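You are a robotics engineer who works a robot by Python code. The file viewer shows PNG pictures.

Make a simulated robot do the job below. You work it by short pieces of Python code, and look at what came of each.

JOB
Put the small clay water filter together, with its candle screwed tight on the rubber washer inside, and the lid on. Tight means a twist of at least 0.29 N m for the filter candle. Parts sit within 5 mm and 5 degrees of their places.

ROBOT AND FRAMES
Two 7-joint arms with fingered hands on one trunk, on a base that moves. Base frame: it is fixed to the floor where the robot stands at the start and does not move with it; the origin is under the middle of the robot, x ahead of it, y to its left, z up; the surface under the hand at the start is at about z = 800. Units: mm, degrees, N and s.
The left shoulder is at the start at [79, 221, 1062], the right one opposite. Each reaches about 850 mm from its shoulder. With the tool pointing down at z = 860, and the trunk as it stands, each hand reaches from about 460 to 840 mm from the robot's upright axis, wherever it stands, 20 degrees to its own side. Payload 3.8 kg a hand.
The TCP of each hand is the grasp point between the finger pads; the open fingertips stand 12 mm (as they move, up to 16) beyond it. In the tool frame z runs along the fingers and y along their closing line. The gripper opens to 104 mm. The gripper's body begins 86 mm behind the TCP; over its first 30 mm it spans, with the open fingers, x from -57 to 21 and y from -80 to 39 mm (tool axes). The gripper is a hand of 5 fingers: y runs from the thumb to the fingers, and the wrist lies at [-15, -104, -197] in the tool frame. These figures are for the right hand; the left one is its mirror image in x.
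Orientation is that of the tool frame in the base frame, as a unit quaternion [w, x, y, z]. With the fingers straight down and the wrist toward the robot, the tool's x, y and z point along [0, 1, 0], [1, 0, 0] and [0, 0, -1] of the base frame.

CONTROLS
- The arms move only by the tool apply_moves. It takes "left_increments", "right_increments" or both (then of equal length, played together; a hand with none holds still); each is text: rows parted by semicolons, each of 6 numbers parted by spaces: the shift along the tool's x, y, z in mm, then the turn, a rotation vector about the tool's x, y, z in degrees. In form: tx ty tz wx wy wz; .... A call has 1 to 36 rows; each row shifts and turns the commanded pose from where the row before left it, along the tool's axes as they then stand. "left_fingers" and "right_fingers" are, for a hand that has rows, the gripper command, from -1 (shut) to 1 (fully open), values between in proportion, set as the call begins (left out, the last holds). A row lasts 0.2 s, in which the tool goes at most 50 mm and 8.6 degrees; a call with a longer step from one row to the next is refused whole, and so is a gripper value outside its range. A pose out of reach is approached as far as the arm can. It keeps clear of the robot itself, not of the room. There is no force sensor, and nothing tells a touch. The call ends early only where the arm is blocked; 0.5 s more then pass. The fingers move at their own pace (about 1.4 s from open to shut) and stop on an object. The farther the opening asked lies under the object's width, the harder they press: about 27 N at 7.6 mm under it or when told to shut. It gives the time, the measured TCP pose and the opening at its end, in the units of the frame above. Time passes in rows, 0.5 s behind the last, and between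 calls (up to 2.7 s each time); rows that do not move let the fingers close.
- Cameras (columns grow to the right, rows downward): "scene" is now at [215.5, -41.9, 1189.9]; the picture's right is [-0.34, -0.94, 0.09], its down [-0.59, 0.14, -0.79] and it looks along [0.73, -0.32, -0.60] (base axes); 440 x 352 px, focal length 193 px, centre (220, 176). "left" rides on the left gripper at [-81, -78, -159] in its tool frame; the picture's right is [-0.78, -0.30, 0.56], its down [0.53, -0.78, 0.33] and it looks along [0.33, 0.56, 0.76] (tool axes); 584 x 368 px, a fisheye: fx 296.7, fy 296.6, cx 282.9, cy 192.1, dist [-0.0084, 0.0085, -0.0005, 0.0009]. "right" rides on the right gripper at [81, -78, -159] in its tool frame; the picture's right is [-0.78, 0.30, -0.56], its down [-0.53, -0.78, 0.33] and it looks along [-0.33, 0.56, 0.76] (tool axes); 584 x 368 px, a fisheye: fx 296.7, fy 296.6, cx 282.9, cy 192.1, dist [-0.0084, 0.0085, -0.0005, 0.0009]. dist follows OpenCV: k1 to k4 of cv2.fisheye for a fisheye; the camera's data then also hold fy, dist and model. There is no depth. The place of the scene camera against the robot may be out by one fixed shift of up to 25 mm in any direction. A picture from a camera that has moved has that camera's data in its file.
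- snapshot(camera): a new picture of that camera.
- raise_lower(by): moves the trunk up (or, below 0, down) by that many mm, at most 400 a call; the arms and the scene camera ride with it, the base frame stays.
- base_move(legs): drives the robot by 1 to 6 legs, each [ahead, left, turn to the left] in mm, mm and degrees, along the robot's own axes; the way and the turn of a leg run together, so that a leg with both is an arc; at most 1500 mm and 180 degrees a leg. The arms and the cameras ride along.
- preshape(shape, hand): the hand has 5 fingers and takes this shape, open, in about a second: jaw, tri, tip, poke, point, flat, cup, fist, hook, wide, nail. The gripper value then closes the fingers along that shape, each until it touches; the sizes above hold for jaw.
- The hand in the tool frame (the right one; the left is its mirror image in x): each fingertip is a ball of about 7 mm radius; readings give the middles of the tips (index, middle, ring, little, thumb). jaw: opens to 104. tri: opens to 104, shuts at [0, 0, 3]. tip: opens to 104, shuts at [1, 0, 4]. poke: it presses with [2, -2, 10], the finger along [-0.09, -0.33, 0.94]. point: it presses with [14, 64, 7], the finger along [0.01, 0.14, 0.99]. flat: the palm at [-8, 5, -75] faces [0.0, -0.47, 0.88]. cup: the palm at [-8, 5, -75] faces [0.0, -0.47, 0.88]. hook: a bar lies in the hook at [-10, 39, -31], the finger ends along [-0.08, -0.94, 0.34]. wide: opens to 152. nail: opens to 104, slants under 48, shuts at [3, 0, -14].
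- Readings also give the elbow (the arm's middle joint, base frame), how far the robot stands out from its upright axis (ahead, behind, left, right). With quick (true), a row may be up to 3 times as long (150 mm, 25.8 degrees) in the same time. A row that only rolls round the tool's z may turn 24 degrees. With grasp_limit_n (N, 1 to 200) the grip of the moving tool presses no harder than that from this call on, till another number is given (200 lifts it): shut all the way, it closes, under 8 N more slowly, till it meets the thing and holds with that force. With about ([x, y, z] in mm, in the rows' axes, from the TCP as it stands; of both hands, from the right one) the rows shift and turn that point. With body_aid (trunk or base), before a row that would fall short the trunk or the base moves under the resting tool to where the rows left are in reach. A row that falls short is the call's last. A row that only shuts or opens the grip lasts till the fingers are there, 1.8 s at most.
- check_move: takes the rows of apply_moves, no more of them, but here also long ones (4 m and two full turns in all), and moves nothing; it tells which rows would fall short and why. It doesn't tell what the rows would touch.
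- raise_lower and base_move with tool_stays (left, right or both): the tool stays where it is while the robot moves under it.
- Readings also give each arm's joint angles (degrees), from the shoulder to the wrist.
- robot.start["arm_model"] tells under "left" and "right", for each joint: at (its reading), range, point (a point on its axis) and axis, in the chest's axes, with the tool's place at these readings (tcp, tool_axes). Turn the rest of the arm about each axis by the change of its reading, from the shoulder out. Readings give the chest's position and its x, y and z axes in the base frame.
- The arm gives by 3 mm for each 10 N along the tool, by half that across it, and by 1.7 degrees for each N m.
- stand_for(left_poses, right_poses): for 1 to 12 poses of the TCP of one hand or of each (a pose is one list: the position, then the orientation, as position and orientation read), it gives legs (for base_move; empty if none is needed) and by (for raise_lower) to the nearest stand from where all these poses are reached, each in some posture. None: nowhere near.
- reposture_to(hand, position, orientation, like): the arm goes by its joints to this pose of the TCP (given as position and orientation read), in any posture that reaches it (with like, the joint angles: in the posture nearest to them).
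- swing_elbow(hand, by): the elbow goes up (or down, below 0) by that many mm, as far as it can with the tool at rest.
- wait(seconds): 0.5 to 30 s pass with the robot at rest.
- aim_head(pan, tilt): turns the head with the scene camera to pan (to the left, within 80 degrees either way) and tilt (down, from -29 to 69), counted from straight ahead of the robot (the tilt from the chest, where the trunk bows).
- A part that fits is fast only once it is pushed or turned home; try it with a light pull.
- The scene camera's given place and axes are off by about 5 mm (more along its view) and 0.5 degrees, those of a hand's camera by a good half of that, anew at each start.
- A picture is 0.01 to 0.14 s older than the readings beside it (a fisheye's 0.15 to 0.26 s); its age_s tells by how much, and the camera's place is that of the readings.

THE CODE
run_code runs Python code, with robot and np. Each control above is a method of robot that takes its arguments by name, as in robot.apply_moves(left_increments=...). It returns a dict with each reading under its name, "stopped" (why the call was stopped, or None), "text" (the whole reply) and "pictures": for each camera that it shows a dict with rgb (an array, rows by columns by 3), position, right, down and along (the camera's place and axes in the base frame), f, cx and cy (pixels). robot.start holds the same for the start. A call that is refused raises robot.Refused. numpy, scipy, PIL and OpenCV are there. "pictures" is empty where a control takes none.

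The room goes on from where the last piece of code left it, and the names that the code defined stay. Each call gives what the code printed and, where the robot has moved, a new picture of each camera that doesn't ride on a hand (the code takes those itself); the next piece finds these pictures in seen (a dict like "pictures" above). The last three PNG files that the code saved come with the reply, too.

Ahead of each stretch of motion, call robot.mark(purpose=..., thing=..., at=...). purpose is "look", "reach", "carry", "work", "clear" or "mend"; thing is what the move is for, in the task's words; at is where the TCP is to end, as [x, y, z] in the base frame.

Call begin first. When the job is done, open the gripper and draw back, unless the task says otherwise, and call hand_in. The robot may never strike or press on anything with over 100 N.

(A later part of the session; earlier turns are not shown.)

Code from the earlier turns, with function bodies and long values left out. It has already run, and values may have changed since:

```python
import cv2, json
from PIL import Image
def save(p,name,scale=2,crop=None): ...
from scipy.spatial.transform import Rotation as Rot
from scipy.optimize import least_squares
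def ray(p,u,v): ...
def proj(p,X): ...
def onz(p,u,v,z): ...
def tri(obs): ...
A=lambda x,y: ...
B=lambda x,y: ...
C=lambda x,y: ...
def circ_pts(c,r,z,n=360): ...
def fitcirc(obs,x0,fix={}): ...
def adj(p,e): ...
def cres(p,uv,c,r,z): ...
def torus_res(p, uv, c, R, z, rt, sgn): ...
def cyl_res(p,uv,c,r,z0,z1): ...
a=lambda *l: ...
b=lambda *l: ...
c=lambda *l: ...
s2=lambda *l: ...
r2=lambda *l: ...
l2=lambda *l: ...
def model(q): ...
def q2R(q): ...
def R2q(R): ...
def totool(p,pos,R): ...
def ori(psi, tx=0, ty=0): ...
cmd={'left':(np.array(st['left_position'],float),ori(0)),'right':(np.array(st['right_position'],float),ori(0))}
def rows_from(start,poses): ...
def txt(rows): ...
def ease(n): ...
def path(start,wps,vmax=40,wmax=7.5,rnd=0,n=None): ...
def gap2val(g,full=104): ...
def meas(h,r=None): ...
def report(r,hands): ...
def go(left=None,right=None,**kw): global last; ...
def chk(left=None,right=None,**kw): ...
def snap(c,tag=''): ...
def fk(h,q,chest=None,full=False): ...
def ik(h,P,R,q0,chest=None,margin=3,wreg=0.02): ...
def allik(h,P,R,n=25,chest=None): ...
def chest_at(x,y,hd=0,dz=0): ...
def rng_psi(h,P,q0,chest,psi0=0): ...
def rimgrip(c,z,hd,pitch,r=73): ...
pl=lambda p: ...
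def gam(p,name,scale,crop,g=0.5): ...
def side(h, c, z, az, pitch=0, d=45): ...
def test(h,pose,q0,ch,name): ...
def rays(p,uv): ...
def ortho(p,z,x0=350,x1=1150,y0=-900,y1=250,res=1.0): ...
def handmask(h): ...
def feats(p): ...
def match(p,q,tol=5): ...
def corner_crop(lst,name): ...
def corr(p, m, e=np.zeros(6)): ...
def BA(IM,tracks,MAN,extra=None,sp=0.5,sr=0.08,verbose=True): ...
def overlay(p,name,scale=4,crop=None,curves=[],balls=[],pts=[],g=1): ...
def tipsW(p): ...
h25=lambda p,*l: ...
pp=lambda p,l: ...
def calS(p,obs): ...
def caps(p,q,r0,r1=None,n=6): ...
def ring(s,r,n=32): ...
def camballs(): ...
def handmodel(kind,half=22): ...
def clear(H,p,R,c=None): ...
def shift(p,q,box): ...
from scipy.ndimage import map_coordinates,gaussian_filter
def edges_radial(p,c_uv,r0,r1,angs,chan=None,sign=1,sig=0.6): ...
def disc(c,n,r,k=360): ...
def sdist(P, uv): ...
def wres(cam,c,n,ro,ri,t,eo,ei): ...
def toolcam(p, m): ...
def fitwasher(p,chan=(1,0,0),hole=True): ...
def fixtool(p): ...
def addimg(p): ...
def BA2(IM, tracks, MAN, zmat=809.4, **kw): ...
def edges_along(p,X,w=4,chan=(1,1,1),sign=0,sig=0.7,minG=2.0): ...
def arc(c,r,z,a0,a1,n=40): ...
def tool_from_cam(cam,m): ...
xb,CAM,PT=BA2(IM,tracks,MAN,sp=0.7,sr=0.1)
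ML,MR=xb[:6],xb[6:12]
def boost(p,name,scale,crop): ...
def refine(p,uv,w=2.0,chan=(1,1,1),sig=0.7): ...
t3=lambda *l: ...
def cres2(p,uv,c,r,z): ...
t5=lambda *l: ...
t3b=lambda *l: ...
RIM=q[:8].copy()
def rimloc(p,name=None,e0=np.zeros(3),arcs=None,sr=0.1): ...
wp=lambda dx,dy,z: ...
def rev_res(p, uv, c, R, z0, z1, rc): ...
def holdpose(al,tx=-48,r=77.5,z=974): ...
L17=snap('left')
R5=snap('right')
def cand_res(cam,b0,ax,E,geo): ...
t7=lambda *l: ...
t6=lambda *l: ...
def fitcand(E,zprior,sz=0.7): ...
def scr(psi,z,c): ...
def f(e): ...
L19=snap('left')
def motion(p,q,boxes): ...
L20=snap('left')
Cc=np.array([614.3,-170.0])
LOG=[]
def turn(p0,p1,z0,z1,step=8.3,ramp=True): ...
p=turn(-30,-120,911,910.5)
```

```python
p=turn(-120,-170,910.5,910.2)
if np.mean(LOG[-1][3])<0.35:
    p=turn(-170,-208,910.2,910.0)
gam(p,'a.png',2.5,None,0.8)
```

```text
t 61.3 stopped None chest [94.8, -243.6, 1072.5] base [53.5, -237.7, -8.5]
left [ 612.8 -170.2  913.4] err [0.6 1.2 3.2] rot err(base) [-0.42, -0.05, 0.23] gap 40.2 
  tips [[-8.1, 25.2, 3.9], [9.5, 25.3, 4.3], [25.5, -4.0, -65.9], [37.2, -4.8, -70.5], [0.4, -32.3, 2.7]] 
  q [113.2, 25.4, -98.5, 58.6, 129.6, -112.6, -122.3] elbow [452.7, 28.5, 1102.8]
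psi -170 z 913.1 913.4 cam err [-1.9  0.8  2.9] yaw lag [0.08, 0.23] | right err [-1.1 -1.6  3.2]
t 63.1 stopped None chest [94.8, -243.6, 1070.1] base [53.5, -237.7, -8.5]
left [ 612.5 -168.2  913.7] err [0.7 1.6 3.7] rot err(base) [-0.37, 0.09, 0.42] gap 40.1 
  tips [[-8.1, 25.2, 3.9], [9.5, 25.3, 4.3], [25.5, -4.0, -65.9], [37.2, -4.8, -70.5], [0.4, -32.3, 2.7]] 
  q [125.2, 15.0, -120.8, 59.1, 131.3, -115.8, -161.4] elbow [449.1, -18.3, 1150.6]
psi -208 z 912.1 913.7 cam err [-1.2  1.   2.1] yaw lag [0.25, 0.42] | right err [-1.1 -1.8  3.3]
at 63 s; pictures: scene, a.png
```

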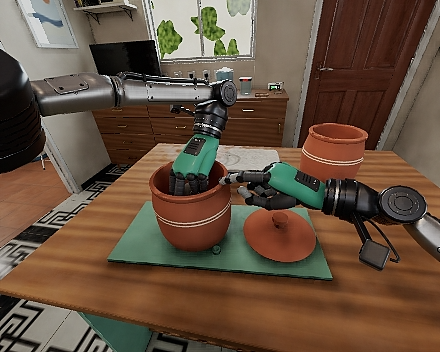

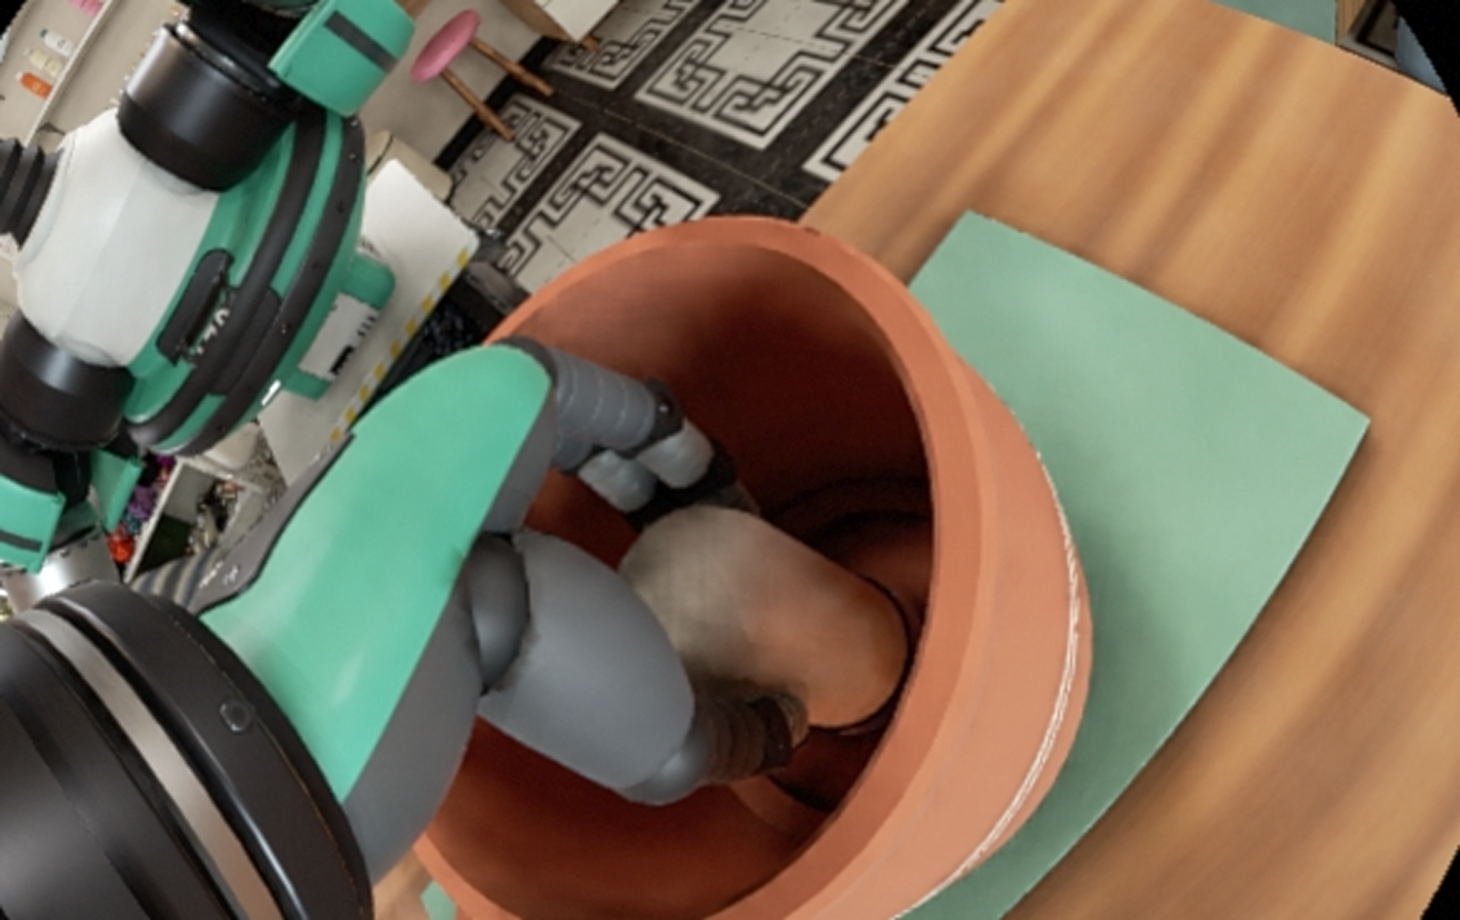

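```python
def rimfit2(p,verbose=True):
    B=corr(p,ML); cc=RIM[:2]; az=np.degrees(np.arctan2(*(B['position'][:2]-cc)[::-1]))%360; e=np.r_[0,0,1.0,0,0,0]
    arcs=[(RIM[3]+.3,RIM[4]+.3,az-35,az+45,(1,1,1),2,7),(RIM[5],RIM[6],az+88,az+128,(1,-2,0),0.7,7),(RIM[7],RIM[2],az-30,az+40,(1,1,1),0.5,2.5),(RIM[5],RIM[6],az-92,az-75,(1,-2,0),0.7,5)]
    for it,k in enumerate((1,0.5,0.3)):
        cm=adj(B,e); E=[edges_along(cm,arc(cc,r_,z_,a0,a1,26),max(w*k,1.8),ch,minG=g) if (it>0 or w>3) else [] for (r_,z_,a0,a1,ch,g,w) in arcs]
        f=lambda e:np.r_[np.concatenate([cres2(adj(B,e),Ek,cc,ar[0],ar[1]) for Ek,ar in zip(E,arcs) if len(Ek)])/0.4,e[:3]/3,e[3:]/0.02]
        s=least_squares(f,e,loss='soft_l1'); e=s.x
    p_,R_=tool_from_cam(adj(B,e),ML)
    if verbose: print('tool',p_.round(2).tolist(),'axis in tool',(R_.T@(np.r_[cc,p_[2]-3]-p_)).round(1),'med',np.median(np.abs(s.fun)).round(2),[len(k) for k in E])
    return p_,R_
for p in [L19,L20]+[l[4] for l in LOG]:
    rimfit2(p); print('    candle vs L20: joint',shift(L20,p,(338,240,362,270)),'top',shift(L20,p,(270,197,298,210)))
```

```text
tool [610.13, -167.41, 916.83] axis in tool [-3.3 -2.4  3.1] med 0.71 [21, 24, 23, 7]
    candle vs L20: joint ([1.71, -0.05], 0.98) top ([-0.91, 1.61], 0.973)
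tool [611.81, -167.0, 914.09] axis in tool [-1.6 -2.9  3. ] med 0.71 [17, 24, 24, 6]
    candle vs L20: joint ([0.0, 0.0], 1.0) top ([0.0, 0.0], 1.0)
tool [617.8, -172.18, 911.48] axis in tool [-0.2 -4.9  3. ] med 1.24 [23, 19, 19, 1]
    candle vs L20: joint ([0.07, 0.97], 0.905) top ([1.67, 1.57], 0.964)
tool [612.84, -172.74, 913.58] axis in tool [-0.9 -2.8  3. ] med 1.3 [23, 23, 24, 6]
    candle vs L20: joint ([0.38, -1.75], 0.862) top ([-0.08, 0.96], 0.983)
tool [610.3, -172.27, 912.53] axis in tool [-1.8 -3.5  3. ] med 1.36 [23, 23, 23, 4]
    candle vs L20: joint ([-22.79, -19.4], 0.814) top ([-0.05, 1.24], 0.967)
tool [609.22, -168.78, 911.57] axis in tool [-1.  -4.2  3. ] med 1.21 [23, 22, 24, 2]
    candle vs L20: joint ([-10.43, 14.99], 0.853) top ([0.67, 1.63], 0.964)
at 63 s; pictures: none, as the robot has not moved
```

```python
Cc=np.array([614.1,-169.6])
n=23; rows=[scr(-208,912,Cc)]*2+[scr(-208+173*t,912,Cc) for t in ease(n)]
r=go(left=rows,left_fingers=gap2val(62))
L21=snap('left'); print('free: cam err',fixtool(L21)[0]-cmd['left'][0],np.degrees(Rot.from_matrix(fixtool(L21)[1]@cmd['left'][1].T).as_rotvec()).round(2).tolist())
gam(L21,'a.png',2.5,None,0.8)
```

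```text
t 68.4 stopped None chest [95.0, -243.7, 1073.7] base [53.5, -237.7, -8.5]
left [ 618.4 -169.2  912.7] err [1.8 0.9 0.7] rot err(base) [-0.45, -0.15, 0.29] gap 62.6 
  tips [[-8.1, 38.3, 4.2], [8.9, 38.3, 4.0], [24.5, -7.0, -54.6], [36.1, -8.4, -61.4], [0.5, -38.9, 2.5]] 
  q [140.3, 56.2, -123.9, 115.0, 87.2, -47.0, 34.6] elbow [355.8, 170.5, 1163.1]
free: cam err [1.2 1.9 0.3] [-0.37, -0.22, 0.18]
at 68 s; pictures: scene, a.png
```

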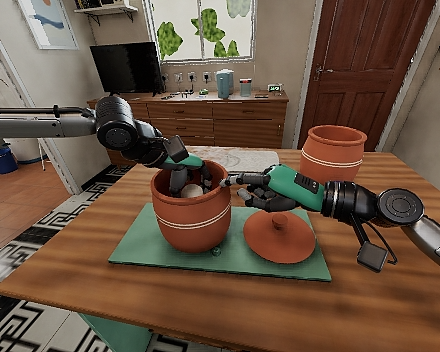

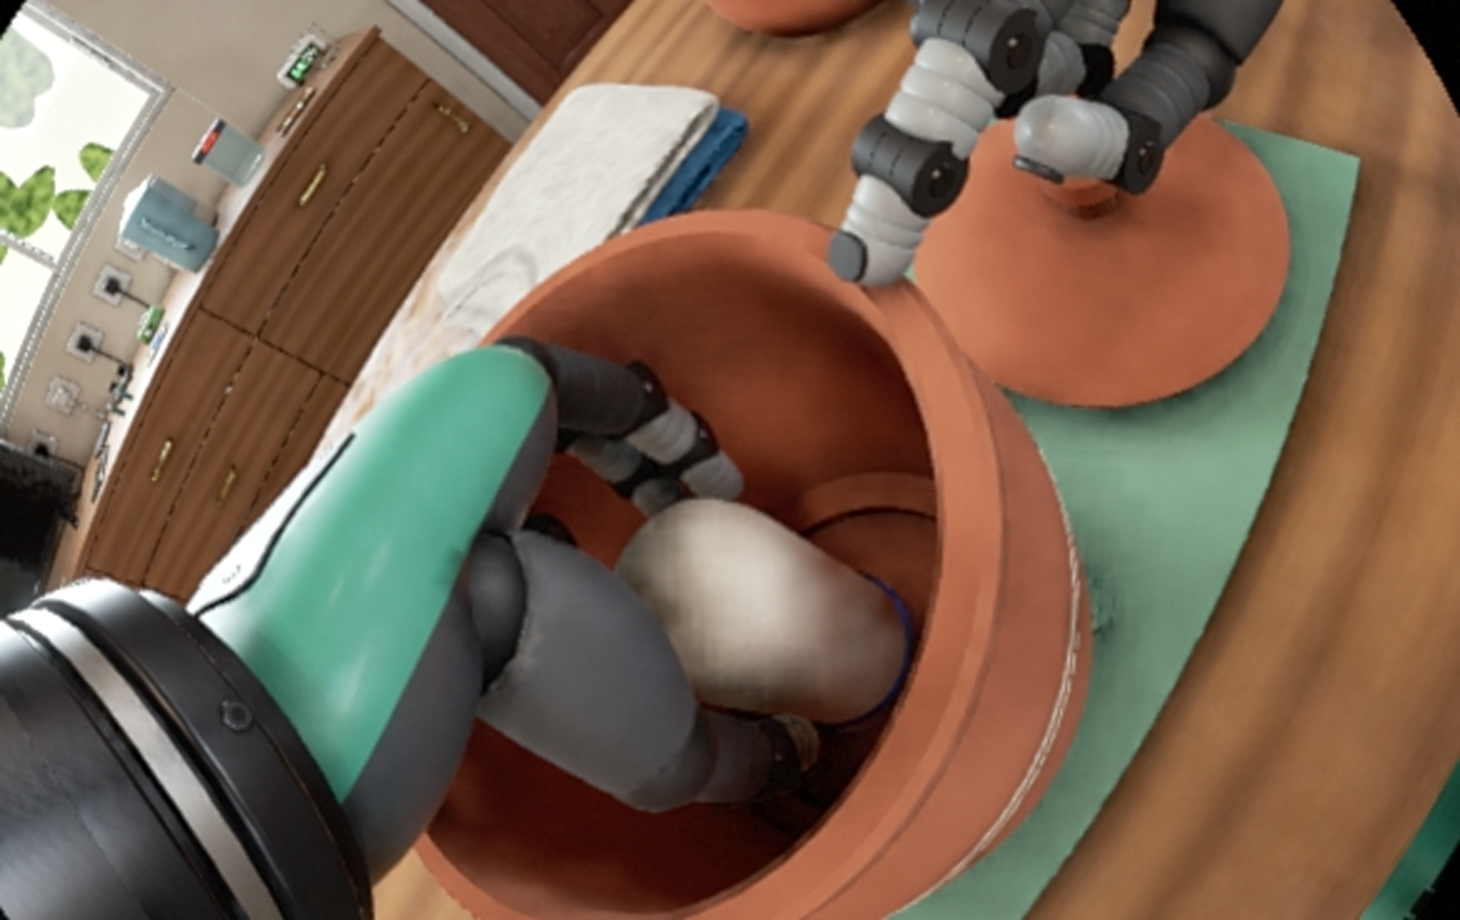

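```python
cmd['left']=(cmd['left'][0]+[0.8,1.3,0],Rot.from_rotvec(np.radians([-0.42,-0.15,0.33])).as_matrix()@cmd['left'][1])
r=go(left=[scr(-35,912,Cc)]*6,left_fingers=-1,grasp_limit_n=15)
L22=snap('left'); print('gripped: cam err',fixtool(L22)[0]-cmd['left'][0],np.degrees(Rot.from_matrix(fixtool(L22)[1]@cmd['left'][1].T).as_rotvec()).round(2).tolist())
p=turn(-35,-75,912,910)
if np.mean(LOG[-1][3])<0.3: p=turn(-75,-115,910,909.7)
gam(p,'a.png',2.5,None,0.8)
```

```text
t 70.1 stopped None chest [95.1, -243.7, 1073.7] base [53.5, -237.7, -8.5]
left [ 617.3 -169.7  912. ] err [0.7 0.4 0. ] rot err(base) [0.11, 0.01, -0.33] gap 41.9 
  tips [[-9.3, 27.3, 4.6], [8.3, 26.5, 4.5], [24.9, -7.2, -60.0], [35.7, -8.0, -66.0], [-0.1, -31.3, 2.9]] 
  q [140.3, 55.8, -123.8, 114.9, 87.5, -47.3, 34.2] elbow [358.3, 172.4, 1159.0]
gripped: cam err [ 0.8  0.4 -0.1] [0.26, -0.05, -0.32]
t 72.0 stopped None chest [95.0, -243.9, 1072.5] base [53.5, -237.7, -8.5]
left [ 615.9 -171.5  911.7] err [0.2 0.1 1.7] rot err(base) [0.01, 0.2, -0.05] gap 40.8 
  tips [[-9.3, 25.1, 3.9], [8.3, 26.5, 4.5], [26.0, -4.9, -66.5], [37.3, -4.6, -71.0], [-0.6, -31.1, 3.0]] 
  q [127.2, 55.5, -111.5, 99.9, 121.6, -53.8, -31.5] elbow [374.0, 165.5, 1128.5]
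psi -75 z 912.3 911.7 cam err [1.7 0.  2.3] yaw lag [0.07, -0.05] | right err [-1.1 -1.9  3.3]
t 73.7 stopped None chest [95.0, -243.8, 1072.9] base [53.5, -237.7, -8.5]
left [ 613.7 -172.3  912.5] err [-0.4 -0.2  2.8] rot err(base) [0.05, -0.28, 0.18] gap 40.7 
  tips [[-9.3, 25.1, 3.9], [9.9, 25.7, 4.1], [26.0, -4.9, -66.5], [37.3, -4.6, -71.0], [-0.6, -32.0, 3.0]] 
  q [117.5, 44.6, -102.3, 80.5, 135.3, -78.7, -75.2] elbow [416.3, 117.6, 1112.5]
psi -115 z 911.6 912.5 cam err [ 0.3 -1.6  1.9] yaw lag [0.06, 0.18] | right err [-0.9 -1.8  3.4]
at 74 s; pictures: scene, a.png
```

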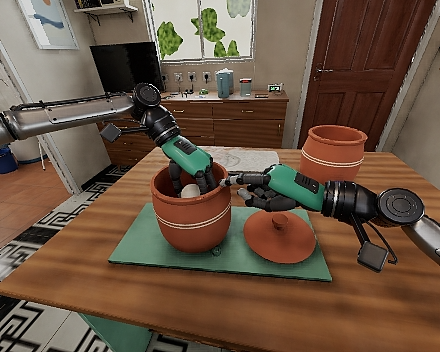

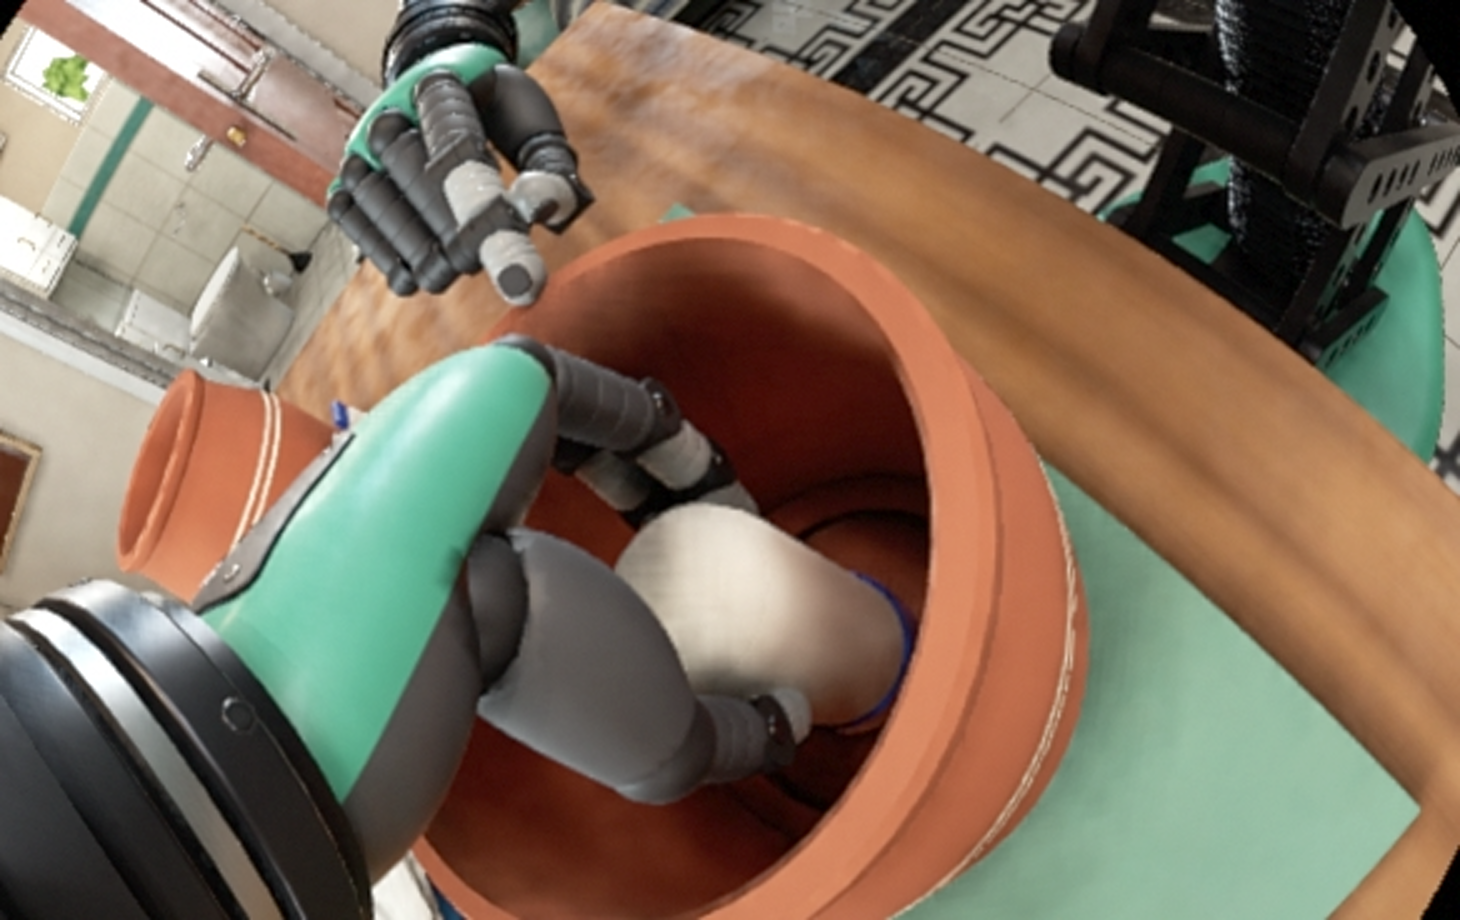

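```python
def fing(ref,p):
    return dict(thumbIP=shift(ref,p,(300,280,320,304)),idxDIP=shift(ref,p,(262,166,296,196)),idxPIP=shift(ref,p,(248,150,276,176)))
for l in LOG: print(l[0],fing(L20,l[4]))
print('L22',fing(L20,L22))
p=turn(-115,-160,909.7,909.4); print(fing(L20,p)); gam(p,'a.png',2.5,None,0.8)
```

```text
-30 {'thumbIP': ([0.11, 1.39], 0.77), 'idxDIP': ([-0.06, 0.37], 0.863), 'idxPIP': ([-4.05, 1.2], 0.442)}
-120 {'thumbIP': ([-0.45, 0.23], 0.869), 'idxDIP': ([0.22, 0.56], 0.906), 'idxPIP': ([-0.61, -0.89], 0.753)}
-170 {'thumbIP': ([-0.35, 1.61], 0.81), 'idxDIP': ([-0.15, 0.66], 0.974), 'idxPIP': ([-0.2, -0.95], 0.808)}
-208 {'thumbIP': ([-0.4, 2.48], 0.908), 'idxDIP': ([-0.51, 0.46], 0.94), 'idxPIP': ([-0.29, 0.29], 0.889)}
-75 {'thumbIP': ([-0.83, 0.78], 0.814), 'idxDIP': ([-0.0, 0.66], 0.948), 'idxPIP': ([-1.41, -0.5], 0.686)}
-115 {'thumbIP': ([-0.2, 0.2], 0.879), 'idxDIP': ([-0.11, 1.13], 0.922), 'idxPIP': ([-0.14, -0.39], 0.671)}
L22 {'thumbIP': ([-0.78, -0.07], 0.869), 'idxDIP': ([-1.22, 0.04], 0.872), 'idxPIP': ([-4.25, 0.96], 0.389)}
t 75.5 stopped None chest [94.7, -244.6, 1074.1] base [53.5, -237.7, -8.5]
left [ 613.2 -171.   911.4] err [0.9 0.4 2. ] rot err(base) [0.29, 0.05, -0.21] gap 40.6 
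  tips [[-8.0, 25.7, 4.3], [7.8, 25.8, 4.3], [26.0, -4.9, -66.5], [37.3, -4.6, -71.0], [-0.3, -31.8, 2.2]] 
  q [114.0, 27.6, -100.6, 60.4, 133.0, -107.5, -114.4] elbow [447.4, 39.7, 1106.8]
psi -160 z 911.8 911.4 cam err [-1.1 -0.7  2.4] yaw lag [-0.19, -0.21] | right err [-1.1 -2.1  3.6]
{'thumbIP': ([-0.98, 0.21], 0.801), 'idxDIP': ([-1.21, 1.46], 0.925), 'idxPIP': ([-0.65, 0.3], 0.764)}
at 76 s; pictures: scene, a.png
```

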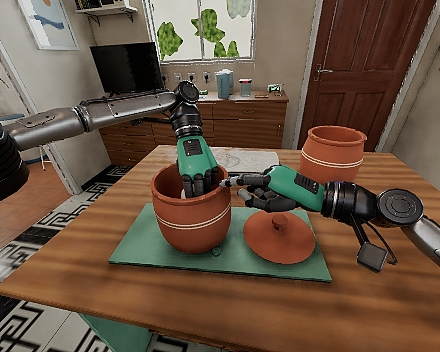

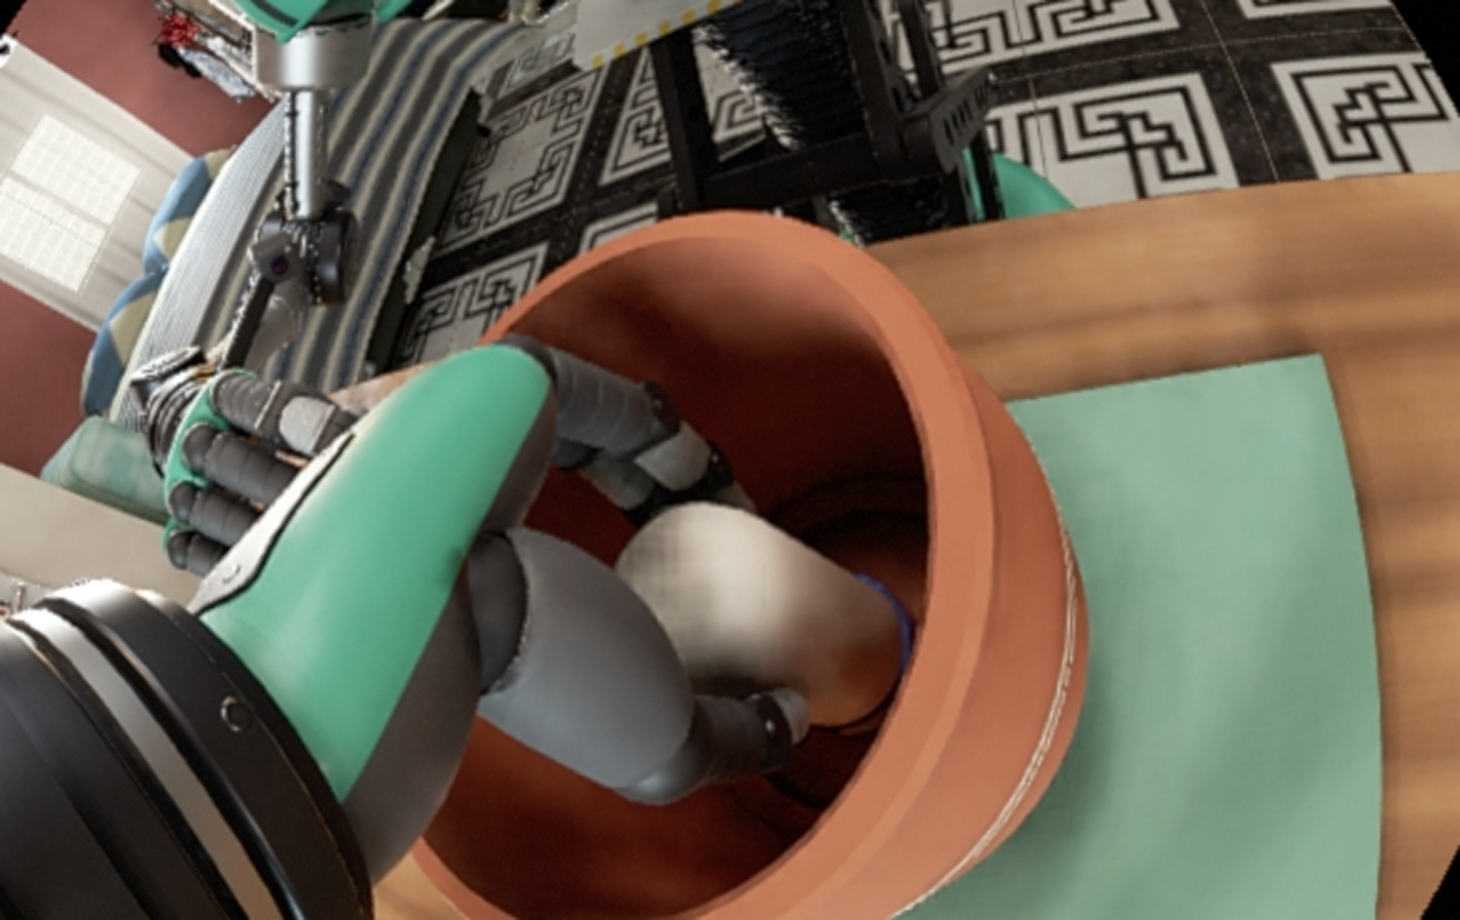

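```python
p=turn(-160,-205,909.4,909.2); print(fing(L20,p)); gam(p,'a.png',2.5,None,0.8)
```

```text
t 77.6 stopped None chest [94.5, -243.9, 1074.0] base [53.5, -237.7, -8.5]
left [ 612.8 -168.9  912.3] err [1.2 0.7 3.1] rot err(base) [0.03, 0.06, -0.16] gap 41.1 
  tips [[-8.0, 25.7, 4.3], [7.8, 25.8, 4.3], [26.0, -4.9, -66.5], [37.3, -4.6, -71.0], [-0.9, -32.6, 3.3]] 
  q [123.2, 15.2, -119.6, 58.2, 130.9, -115.6, -159.0] elbow [446.8, -19.9, 1147.2]
psi -205 z 911.5 912.3 cam err [-1.8  0.7  2.3] yaw lag [-0.3, -0.16] | right err [-0.9 -1.6  3.3]
{'thumbIP': ([0.09, 1.48], 0.943), 'idxDIP': ([-1.4, 1.38], 0.948), 'idxPIP': ([-1.09, 1.46], 0.891)}
at 78 s; pictures: scene, a.png
```

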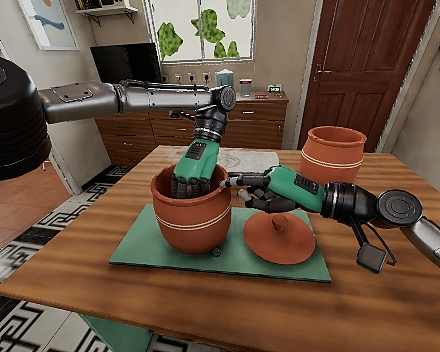

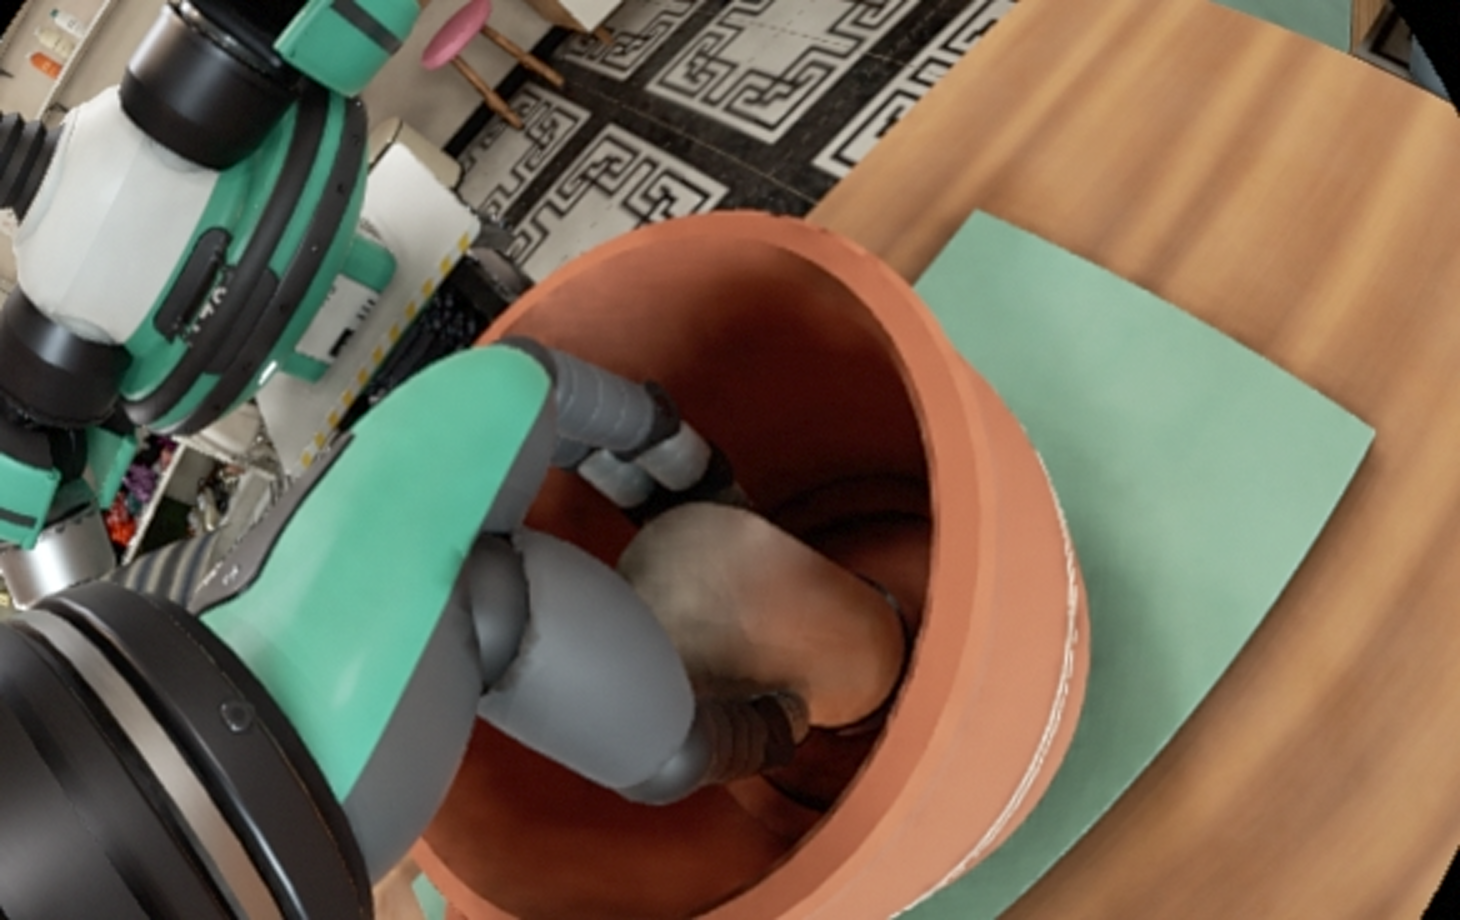

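```python
Pa=LOG[-1][4]; Ra_=snap('right')
r=go(left=[scr(-205,z,Cc) for z in (912,914,915.5)])
Pb=snap('left'); Rb_=snap('right'); print(fixtool(Pb)[0])
print('mat corner',shift(Pa,Pb,(375,72,410,105)),'rim',shift(Pa,Pb,(300,78,350,125)),'candle top',shift(Pa,Pb,(262,195,300,215)),'joint',shift(Pa,Pb,(335,232,364,280)))
B=corr(Pa,ML); X=[PT['NL'],np.r_[RIM[:2]+81*np.array([np.cos(np.radians(100)),np.sin(np.radians(100))]),972]]
print(proj(B,X),proj(B,np.array(X)-[0,0,1])-proj(B,X))
print('right view pot lip',shift(Ra_,Rb_,(198,105,230,135)),'peg',shift(Ra_,Rb_,(138,280,162,305)))
gam(Pb,'a.png',2.5,None,0.8)
```

```text
t 78.5 stopped None chest [97.7, -243.4, 1070.6] base [53.5, -237.7, -8.5]
left [ 613.4 -169.3  913.5] err [ 1.8  0.3 -2. ] rot err(base) [0.03, 0.06, -0.07] gap 40.4 
  tips [[-8.0, 25.7, 4.3], [8.2, 27.6, 4.3], [26.0, -4.9, -66.5], [37.3, -4.6, -71.0], [-0.9, -32.6, 3.3]] 
  q [125.2, 14.9, -121.6, 58.8, 132.8, -115.2, -159.3] elbow [447.5, -22.0, 1148.6]
[ 610.1 -169.7  911.9]
mat corner ([-0.73, -0.03], 0.997) rim ([-0.69, 0.69], 0.987) candle top ([-0.01, 0.33], 0.992) joint ([-0.63, 0.22], 0.964)
[[389.1  83.6]
 [304.5  87.4]] [[0.2 0.5]
 [0.9 1.1]]
right view pot lip ([-0.4, -0.88], 0.961) peg ([-0.86, -0.57], 0.976)
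at 78 s; pictures: scene, a.png
```

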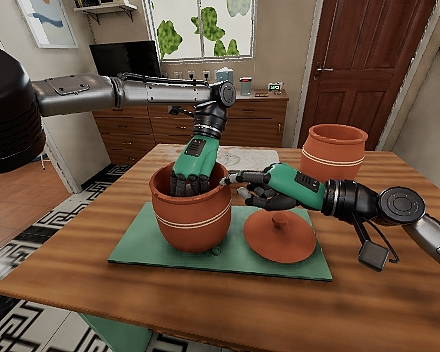

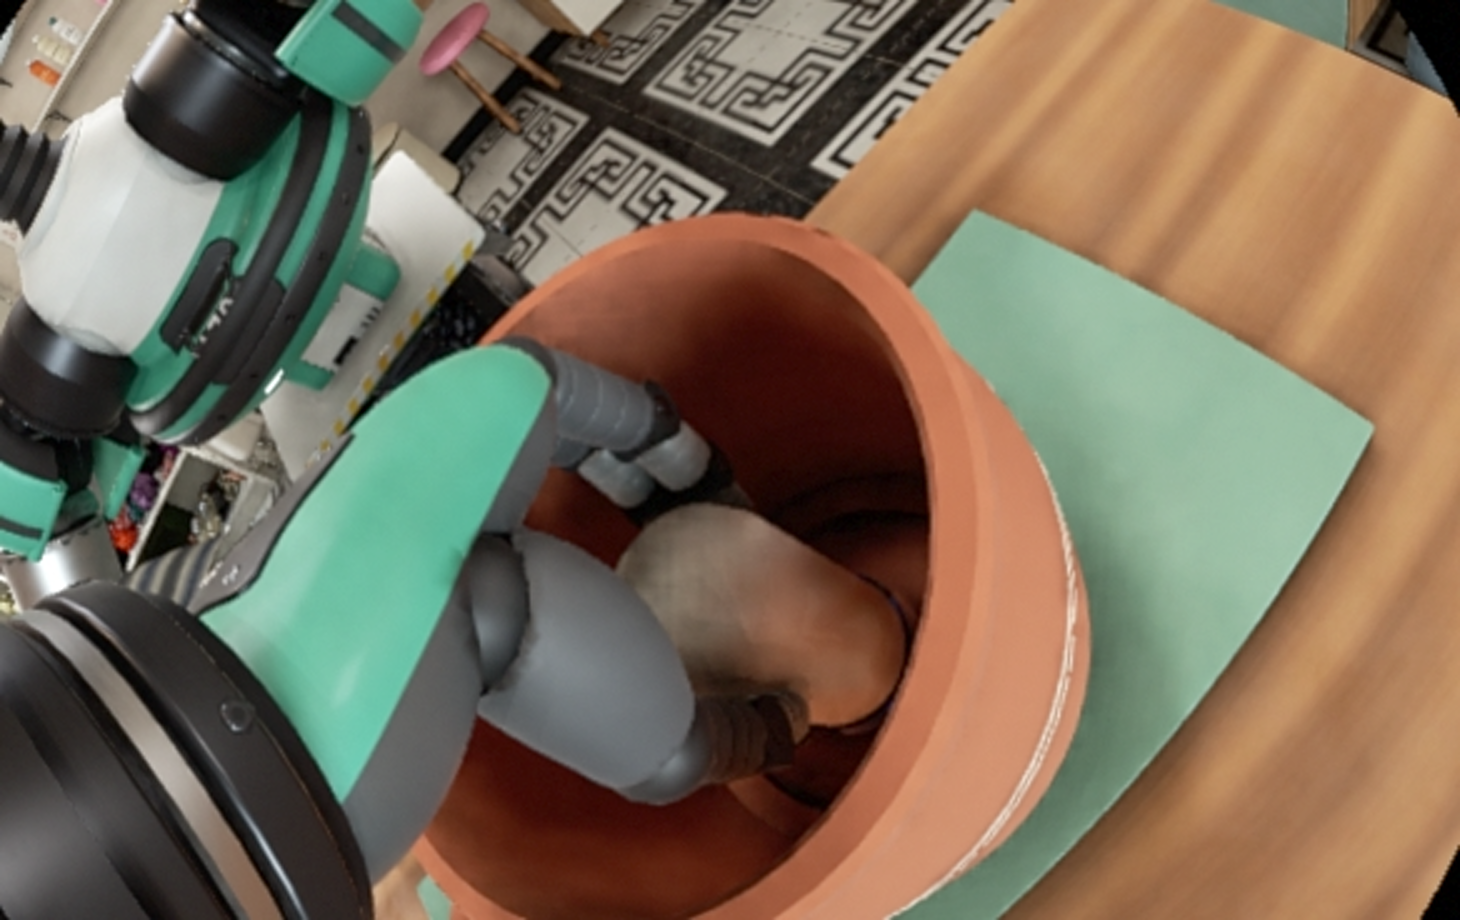

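```python
print('R5->now: far',shift(R5,Ra_,(105,105,150,145)),'peg',shift(R5,Ra_,(138,280,168,305)),'mat corner',shift(R5,Ra_,(100,165,125,190)),'lip',shift(R5,Ra_,(198,105,230,135)))
def hp_(p,crop,scale,s1=1.0,s2=6,gain=14):
    g=np.log(p['rgb'].astype(float).mean(2)+10); h=gaussian_filter(g,s1)-gaussian_filter(g,s2); m=np.uint8(np.clip(128+h*gain*255,0,255))[crop[1]:crop[3],crop[0]:crop[2]]
    return cv2.resize(m,None,fx=scale,fy=scale,interpolation=cv2.INTER_CUBIC)
Image.fromarray(np.hstack([hp_(p,(130,100,310,325),4) for p in (R5,Ra_)])).save('a.png')
Image.fromarray(np.vstack([np.hstack([hp_(p,(245,195,370,295),4,gain=12) for p in ps]) for ps in ((L17,L20,LOG[0][4]),(LOG[1][4],LOG[3][4],L22),(LOG[4][4],LOG[5][4],LOG[7][4]))])).save('b.png')
```

```text
R5->now: far ([-0.04, 0.58], 0.968) peg ([0.43, 0.93], 0.957) mat corner ([0.17, 0.8], 0.992) lip ([-0.53, 0.35], 0.967)
at 78 s; pictures: a.png, b.png
```

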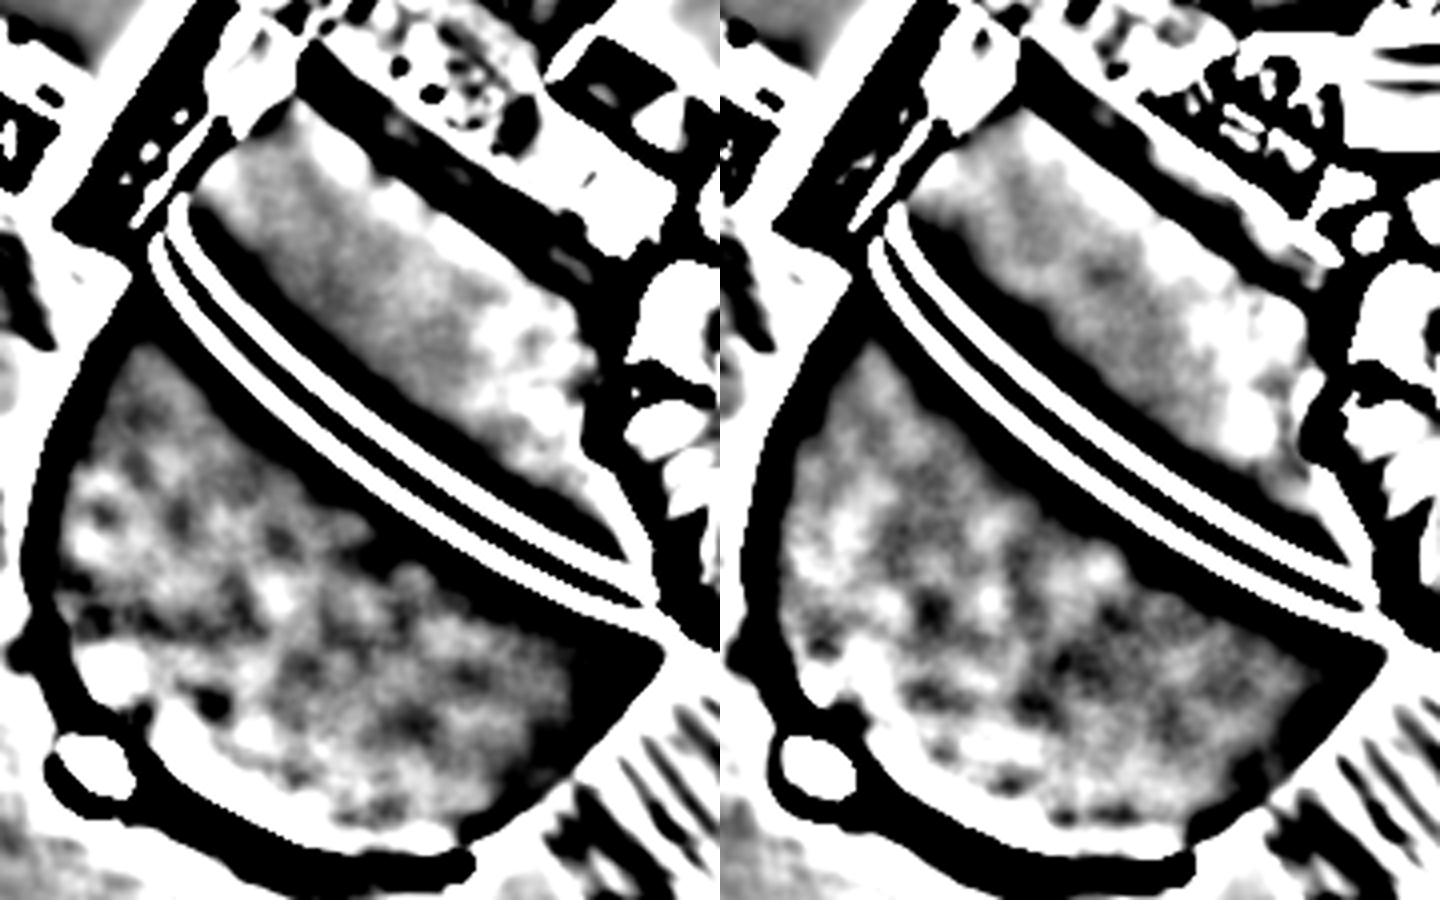

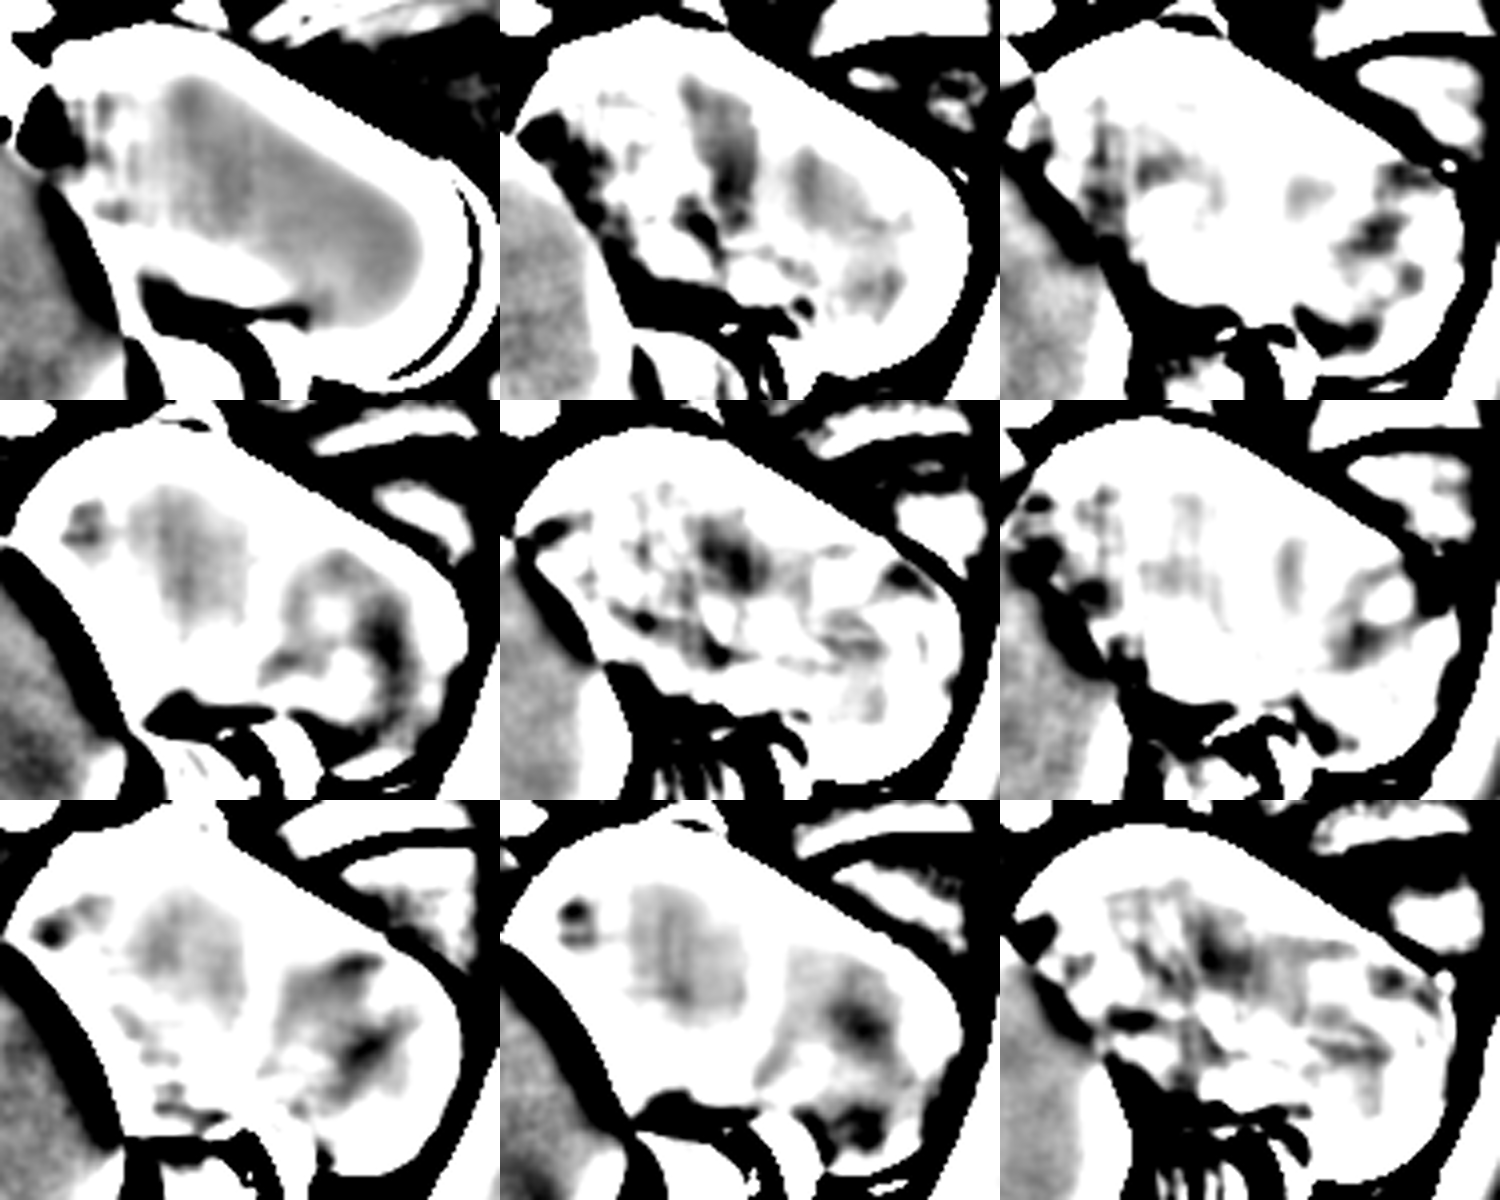

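```python
Rtilt=np.eye(3); gax=np.array([-0.8,-2.0,3.0])
def rewind(p0,p1,z,gap=63):
    c=np.array([Cc[0],Cc[1],z]); n=int(np.ceil(abs(p1-p0)/17))+2
    rows=[(c,ori(p0))]*2+[(c,ori(p0+(p1-p0)*t)) for t in ease(n)]+[scr(p1,z,Cc)]
    return go(left=rows,left_fingers=gap2val(gap))
r=rewind(-205,60,911.5)
def lag(tag):
    p=snap('left'); pf,Rf=fixtool(p); print(tag,'cam err',pf-cmd['left'][0],np.degrees(Rot.from_matrix(Rf@cmd['left'][1].T).as_rotvec()).round(2).tolist()); return p
L23=lag('free'); gam(L23,'a.png',2.5,None,0.8)
```

```text
t 83.1 stopped None chest [95.3, -243.0, 1075.0] base [53.5, -237.7, -8.5]
left [ 613.5 -166.9  912.8] err [-0.9  0.6  1.3] rot err(base) [0.2, 0.3, -0.27] gap 64.5 
  tips [[-8.0, 39.7, 4.4], [9.1, 38.9, 3.9], [25.1, -7.5, -55.3], [35.8, -7.2, -61.8], [-0.1, -39.7, 2.6]] 
  q [136.7, 25.8, -121.1, 99.9, 90.0, -96.9, 132.6] elbow [419.5, 38.2, 1201.7]
free cam err [-1.   1.6  0.7] [0.39, 0.18, -0.2]
at 83 s; pictures: scene, a.png
```

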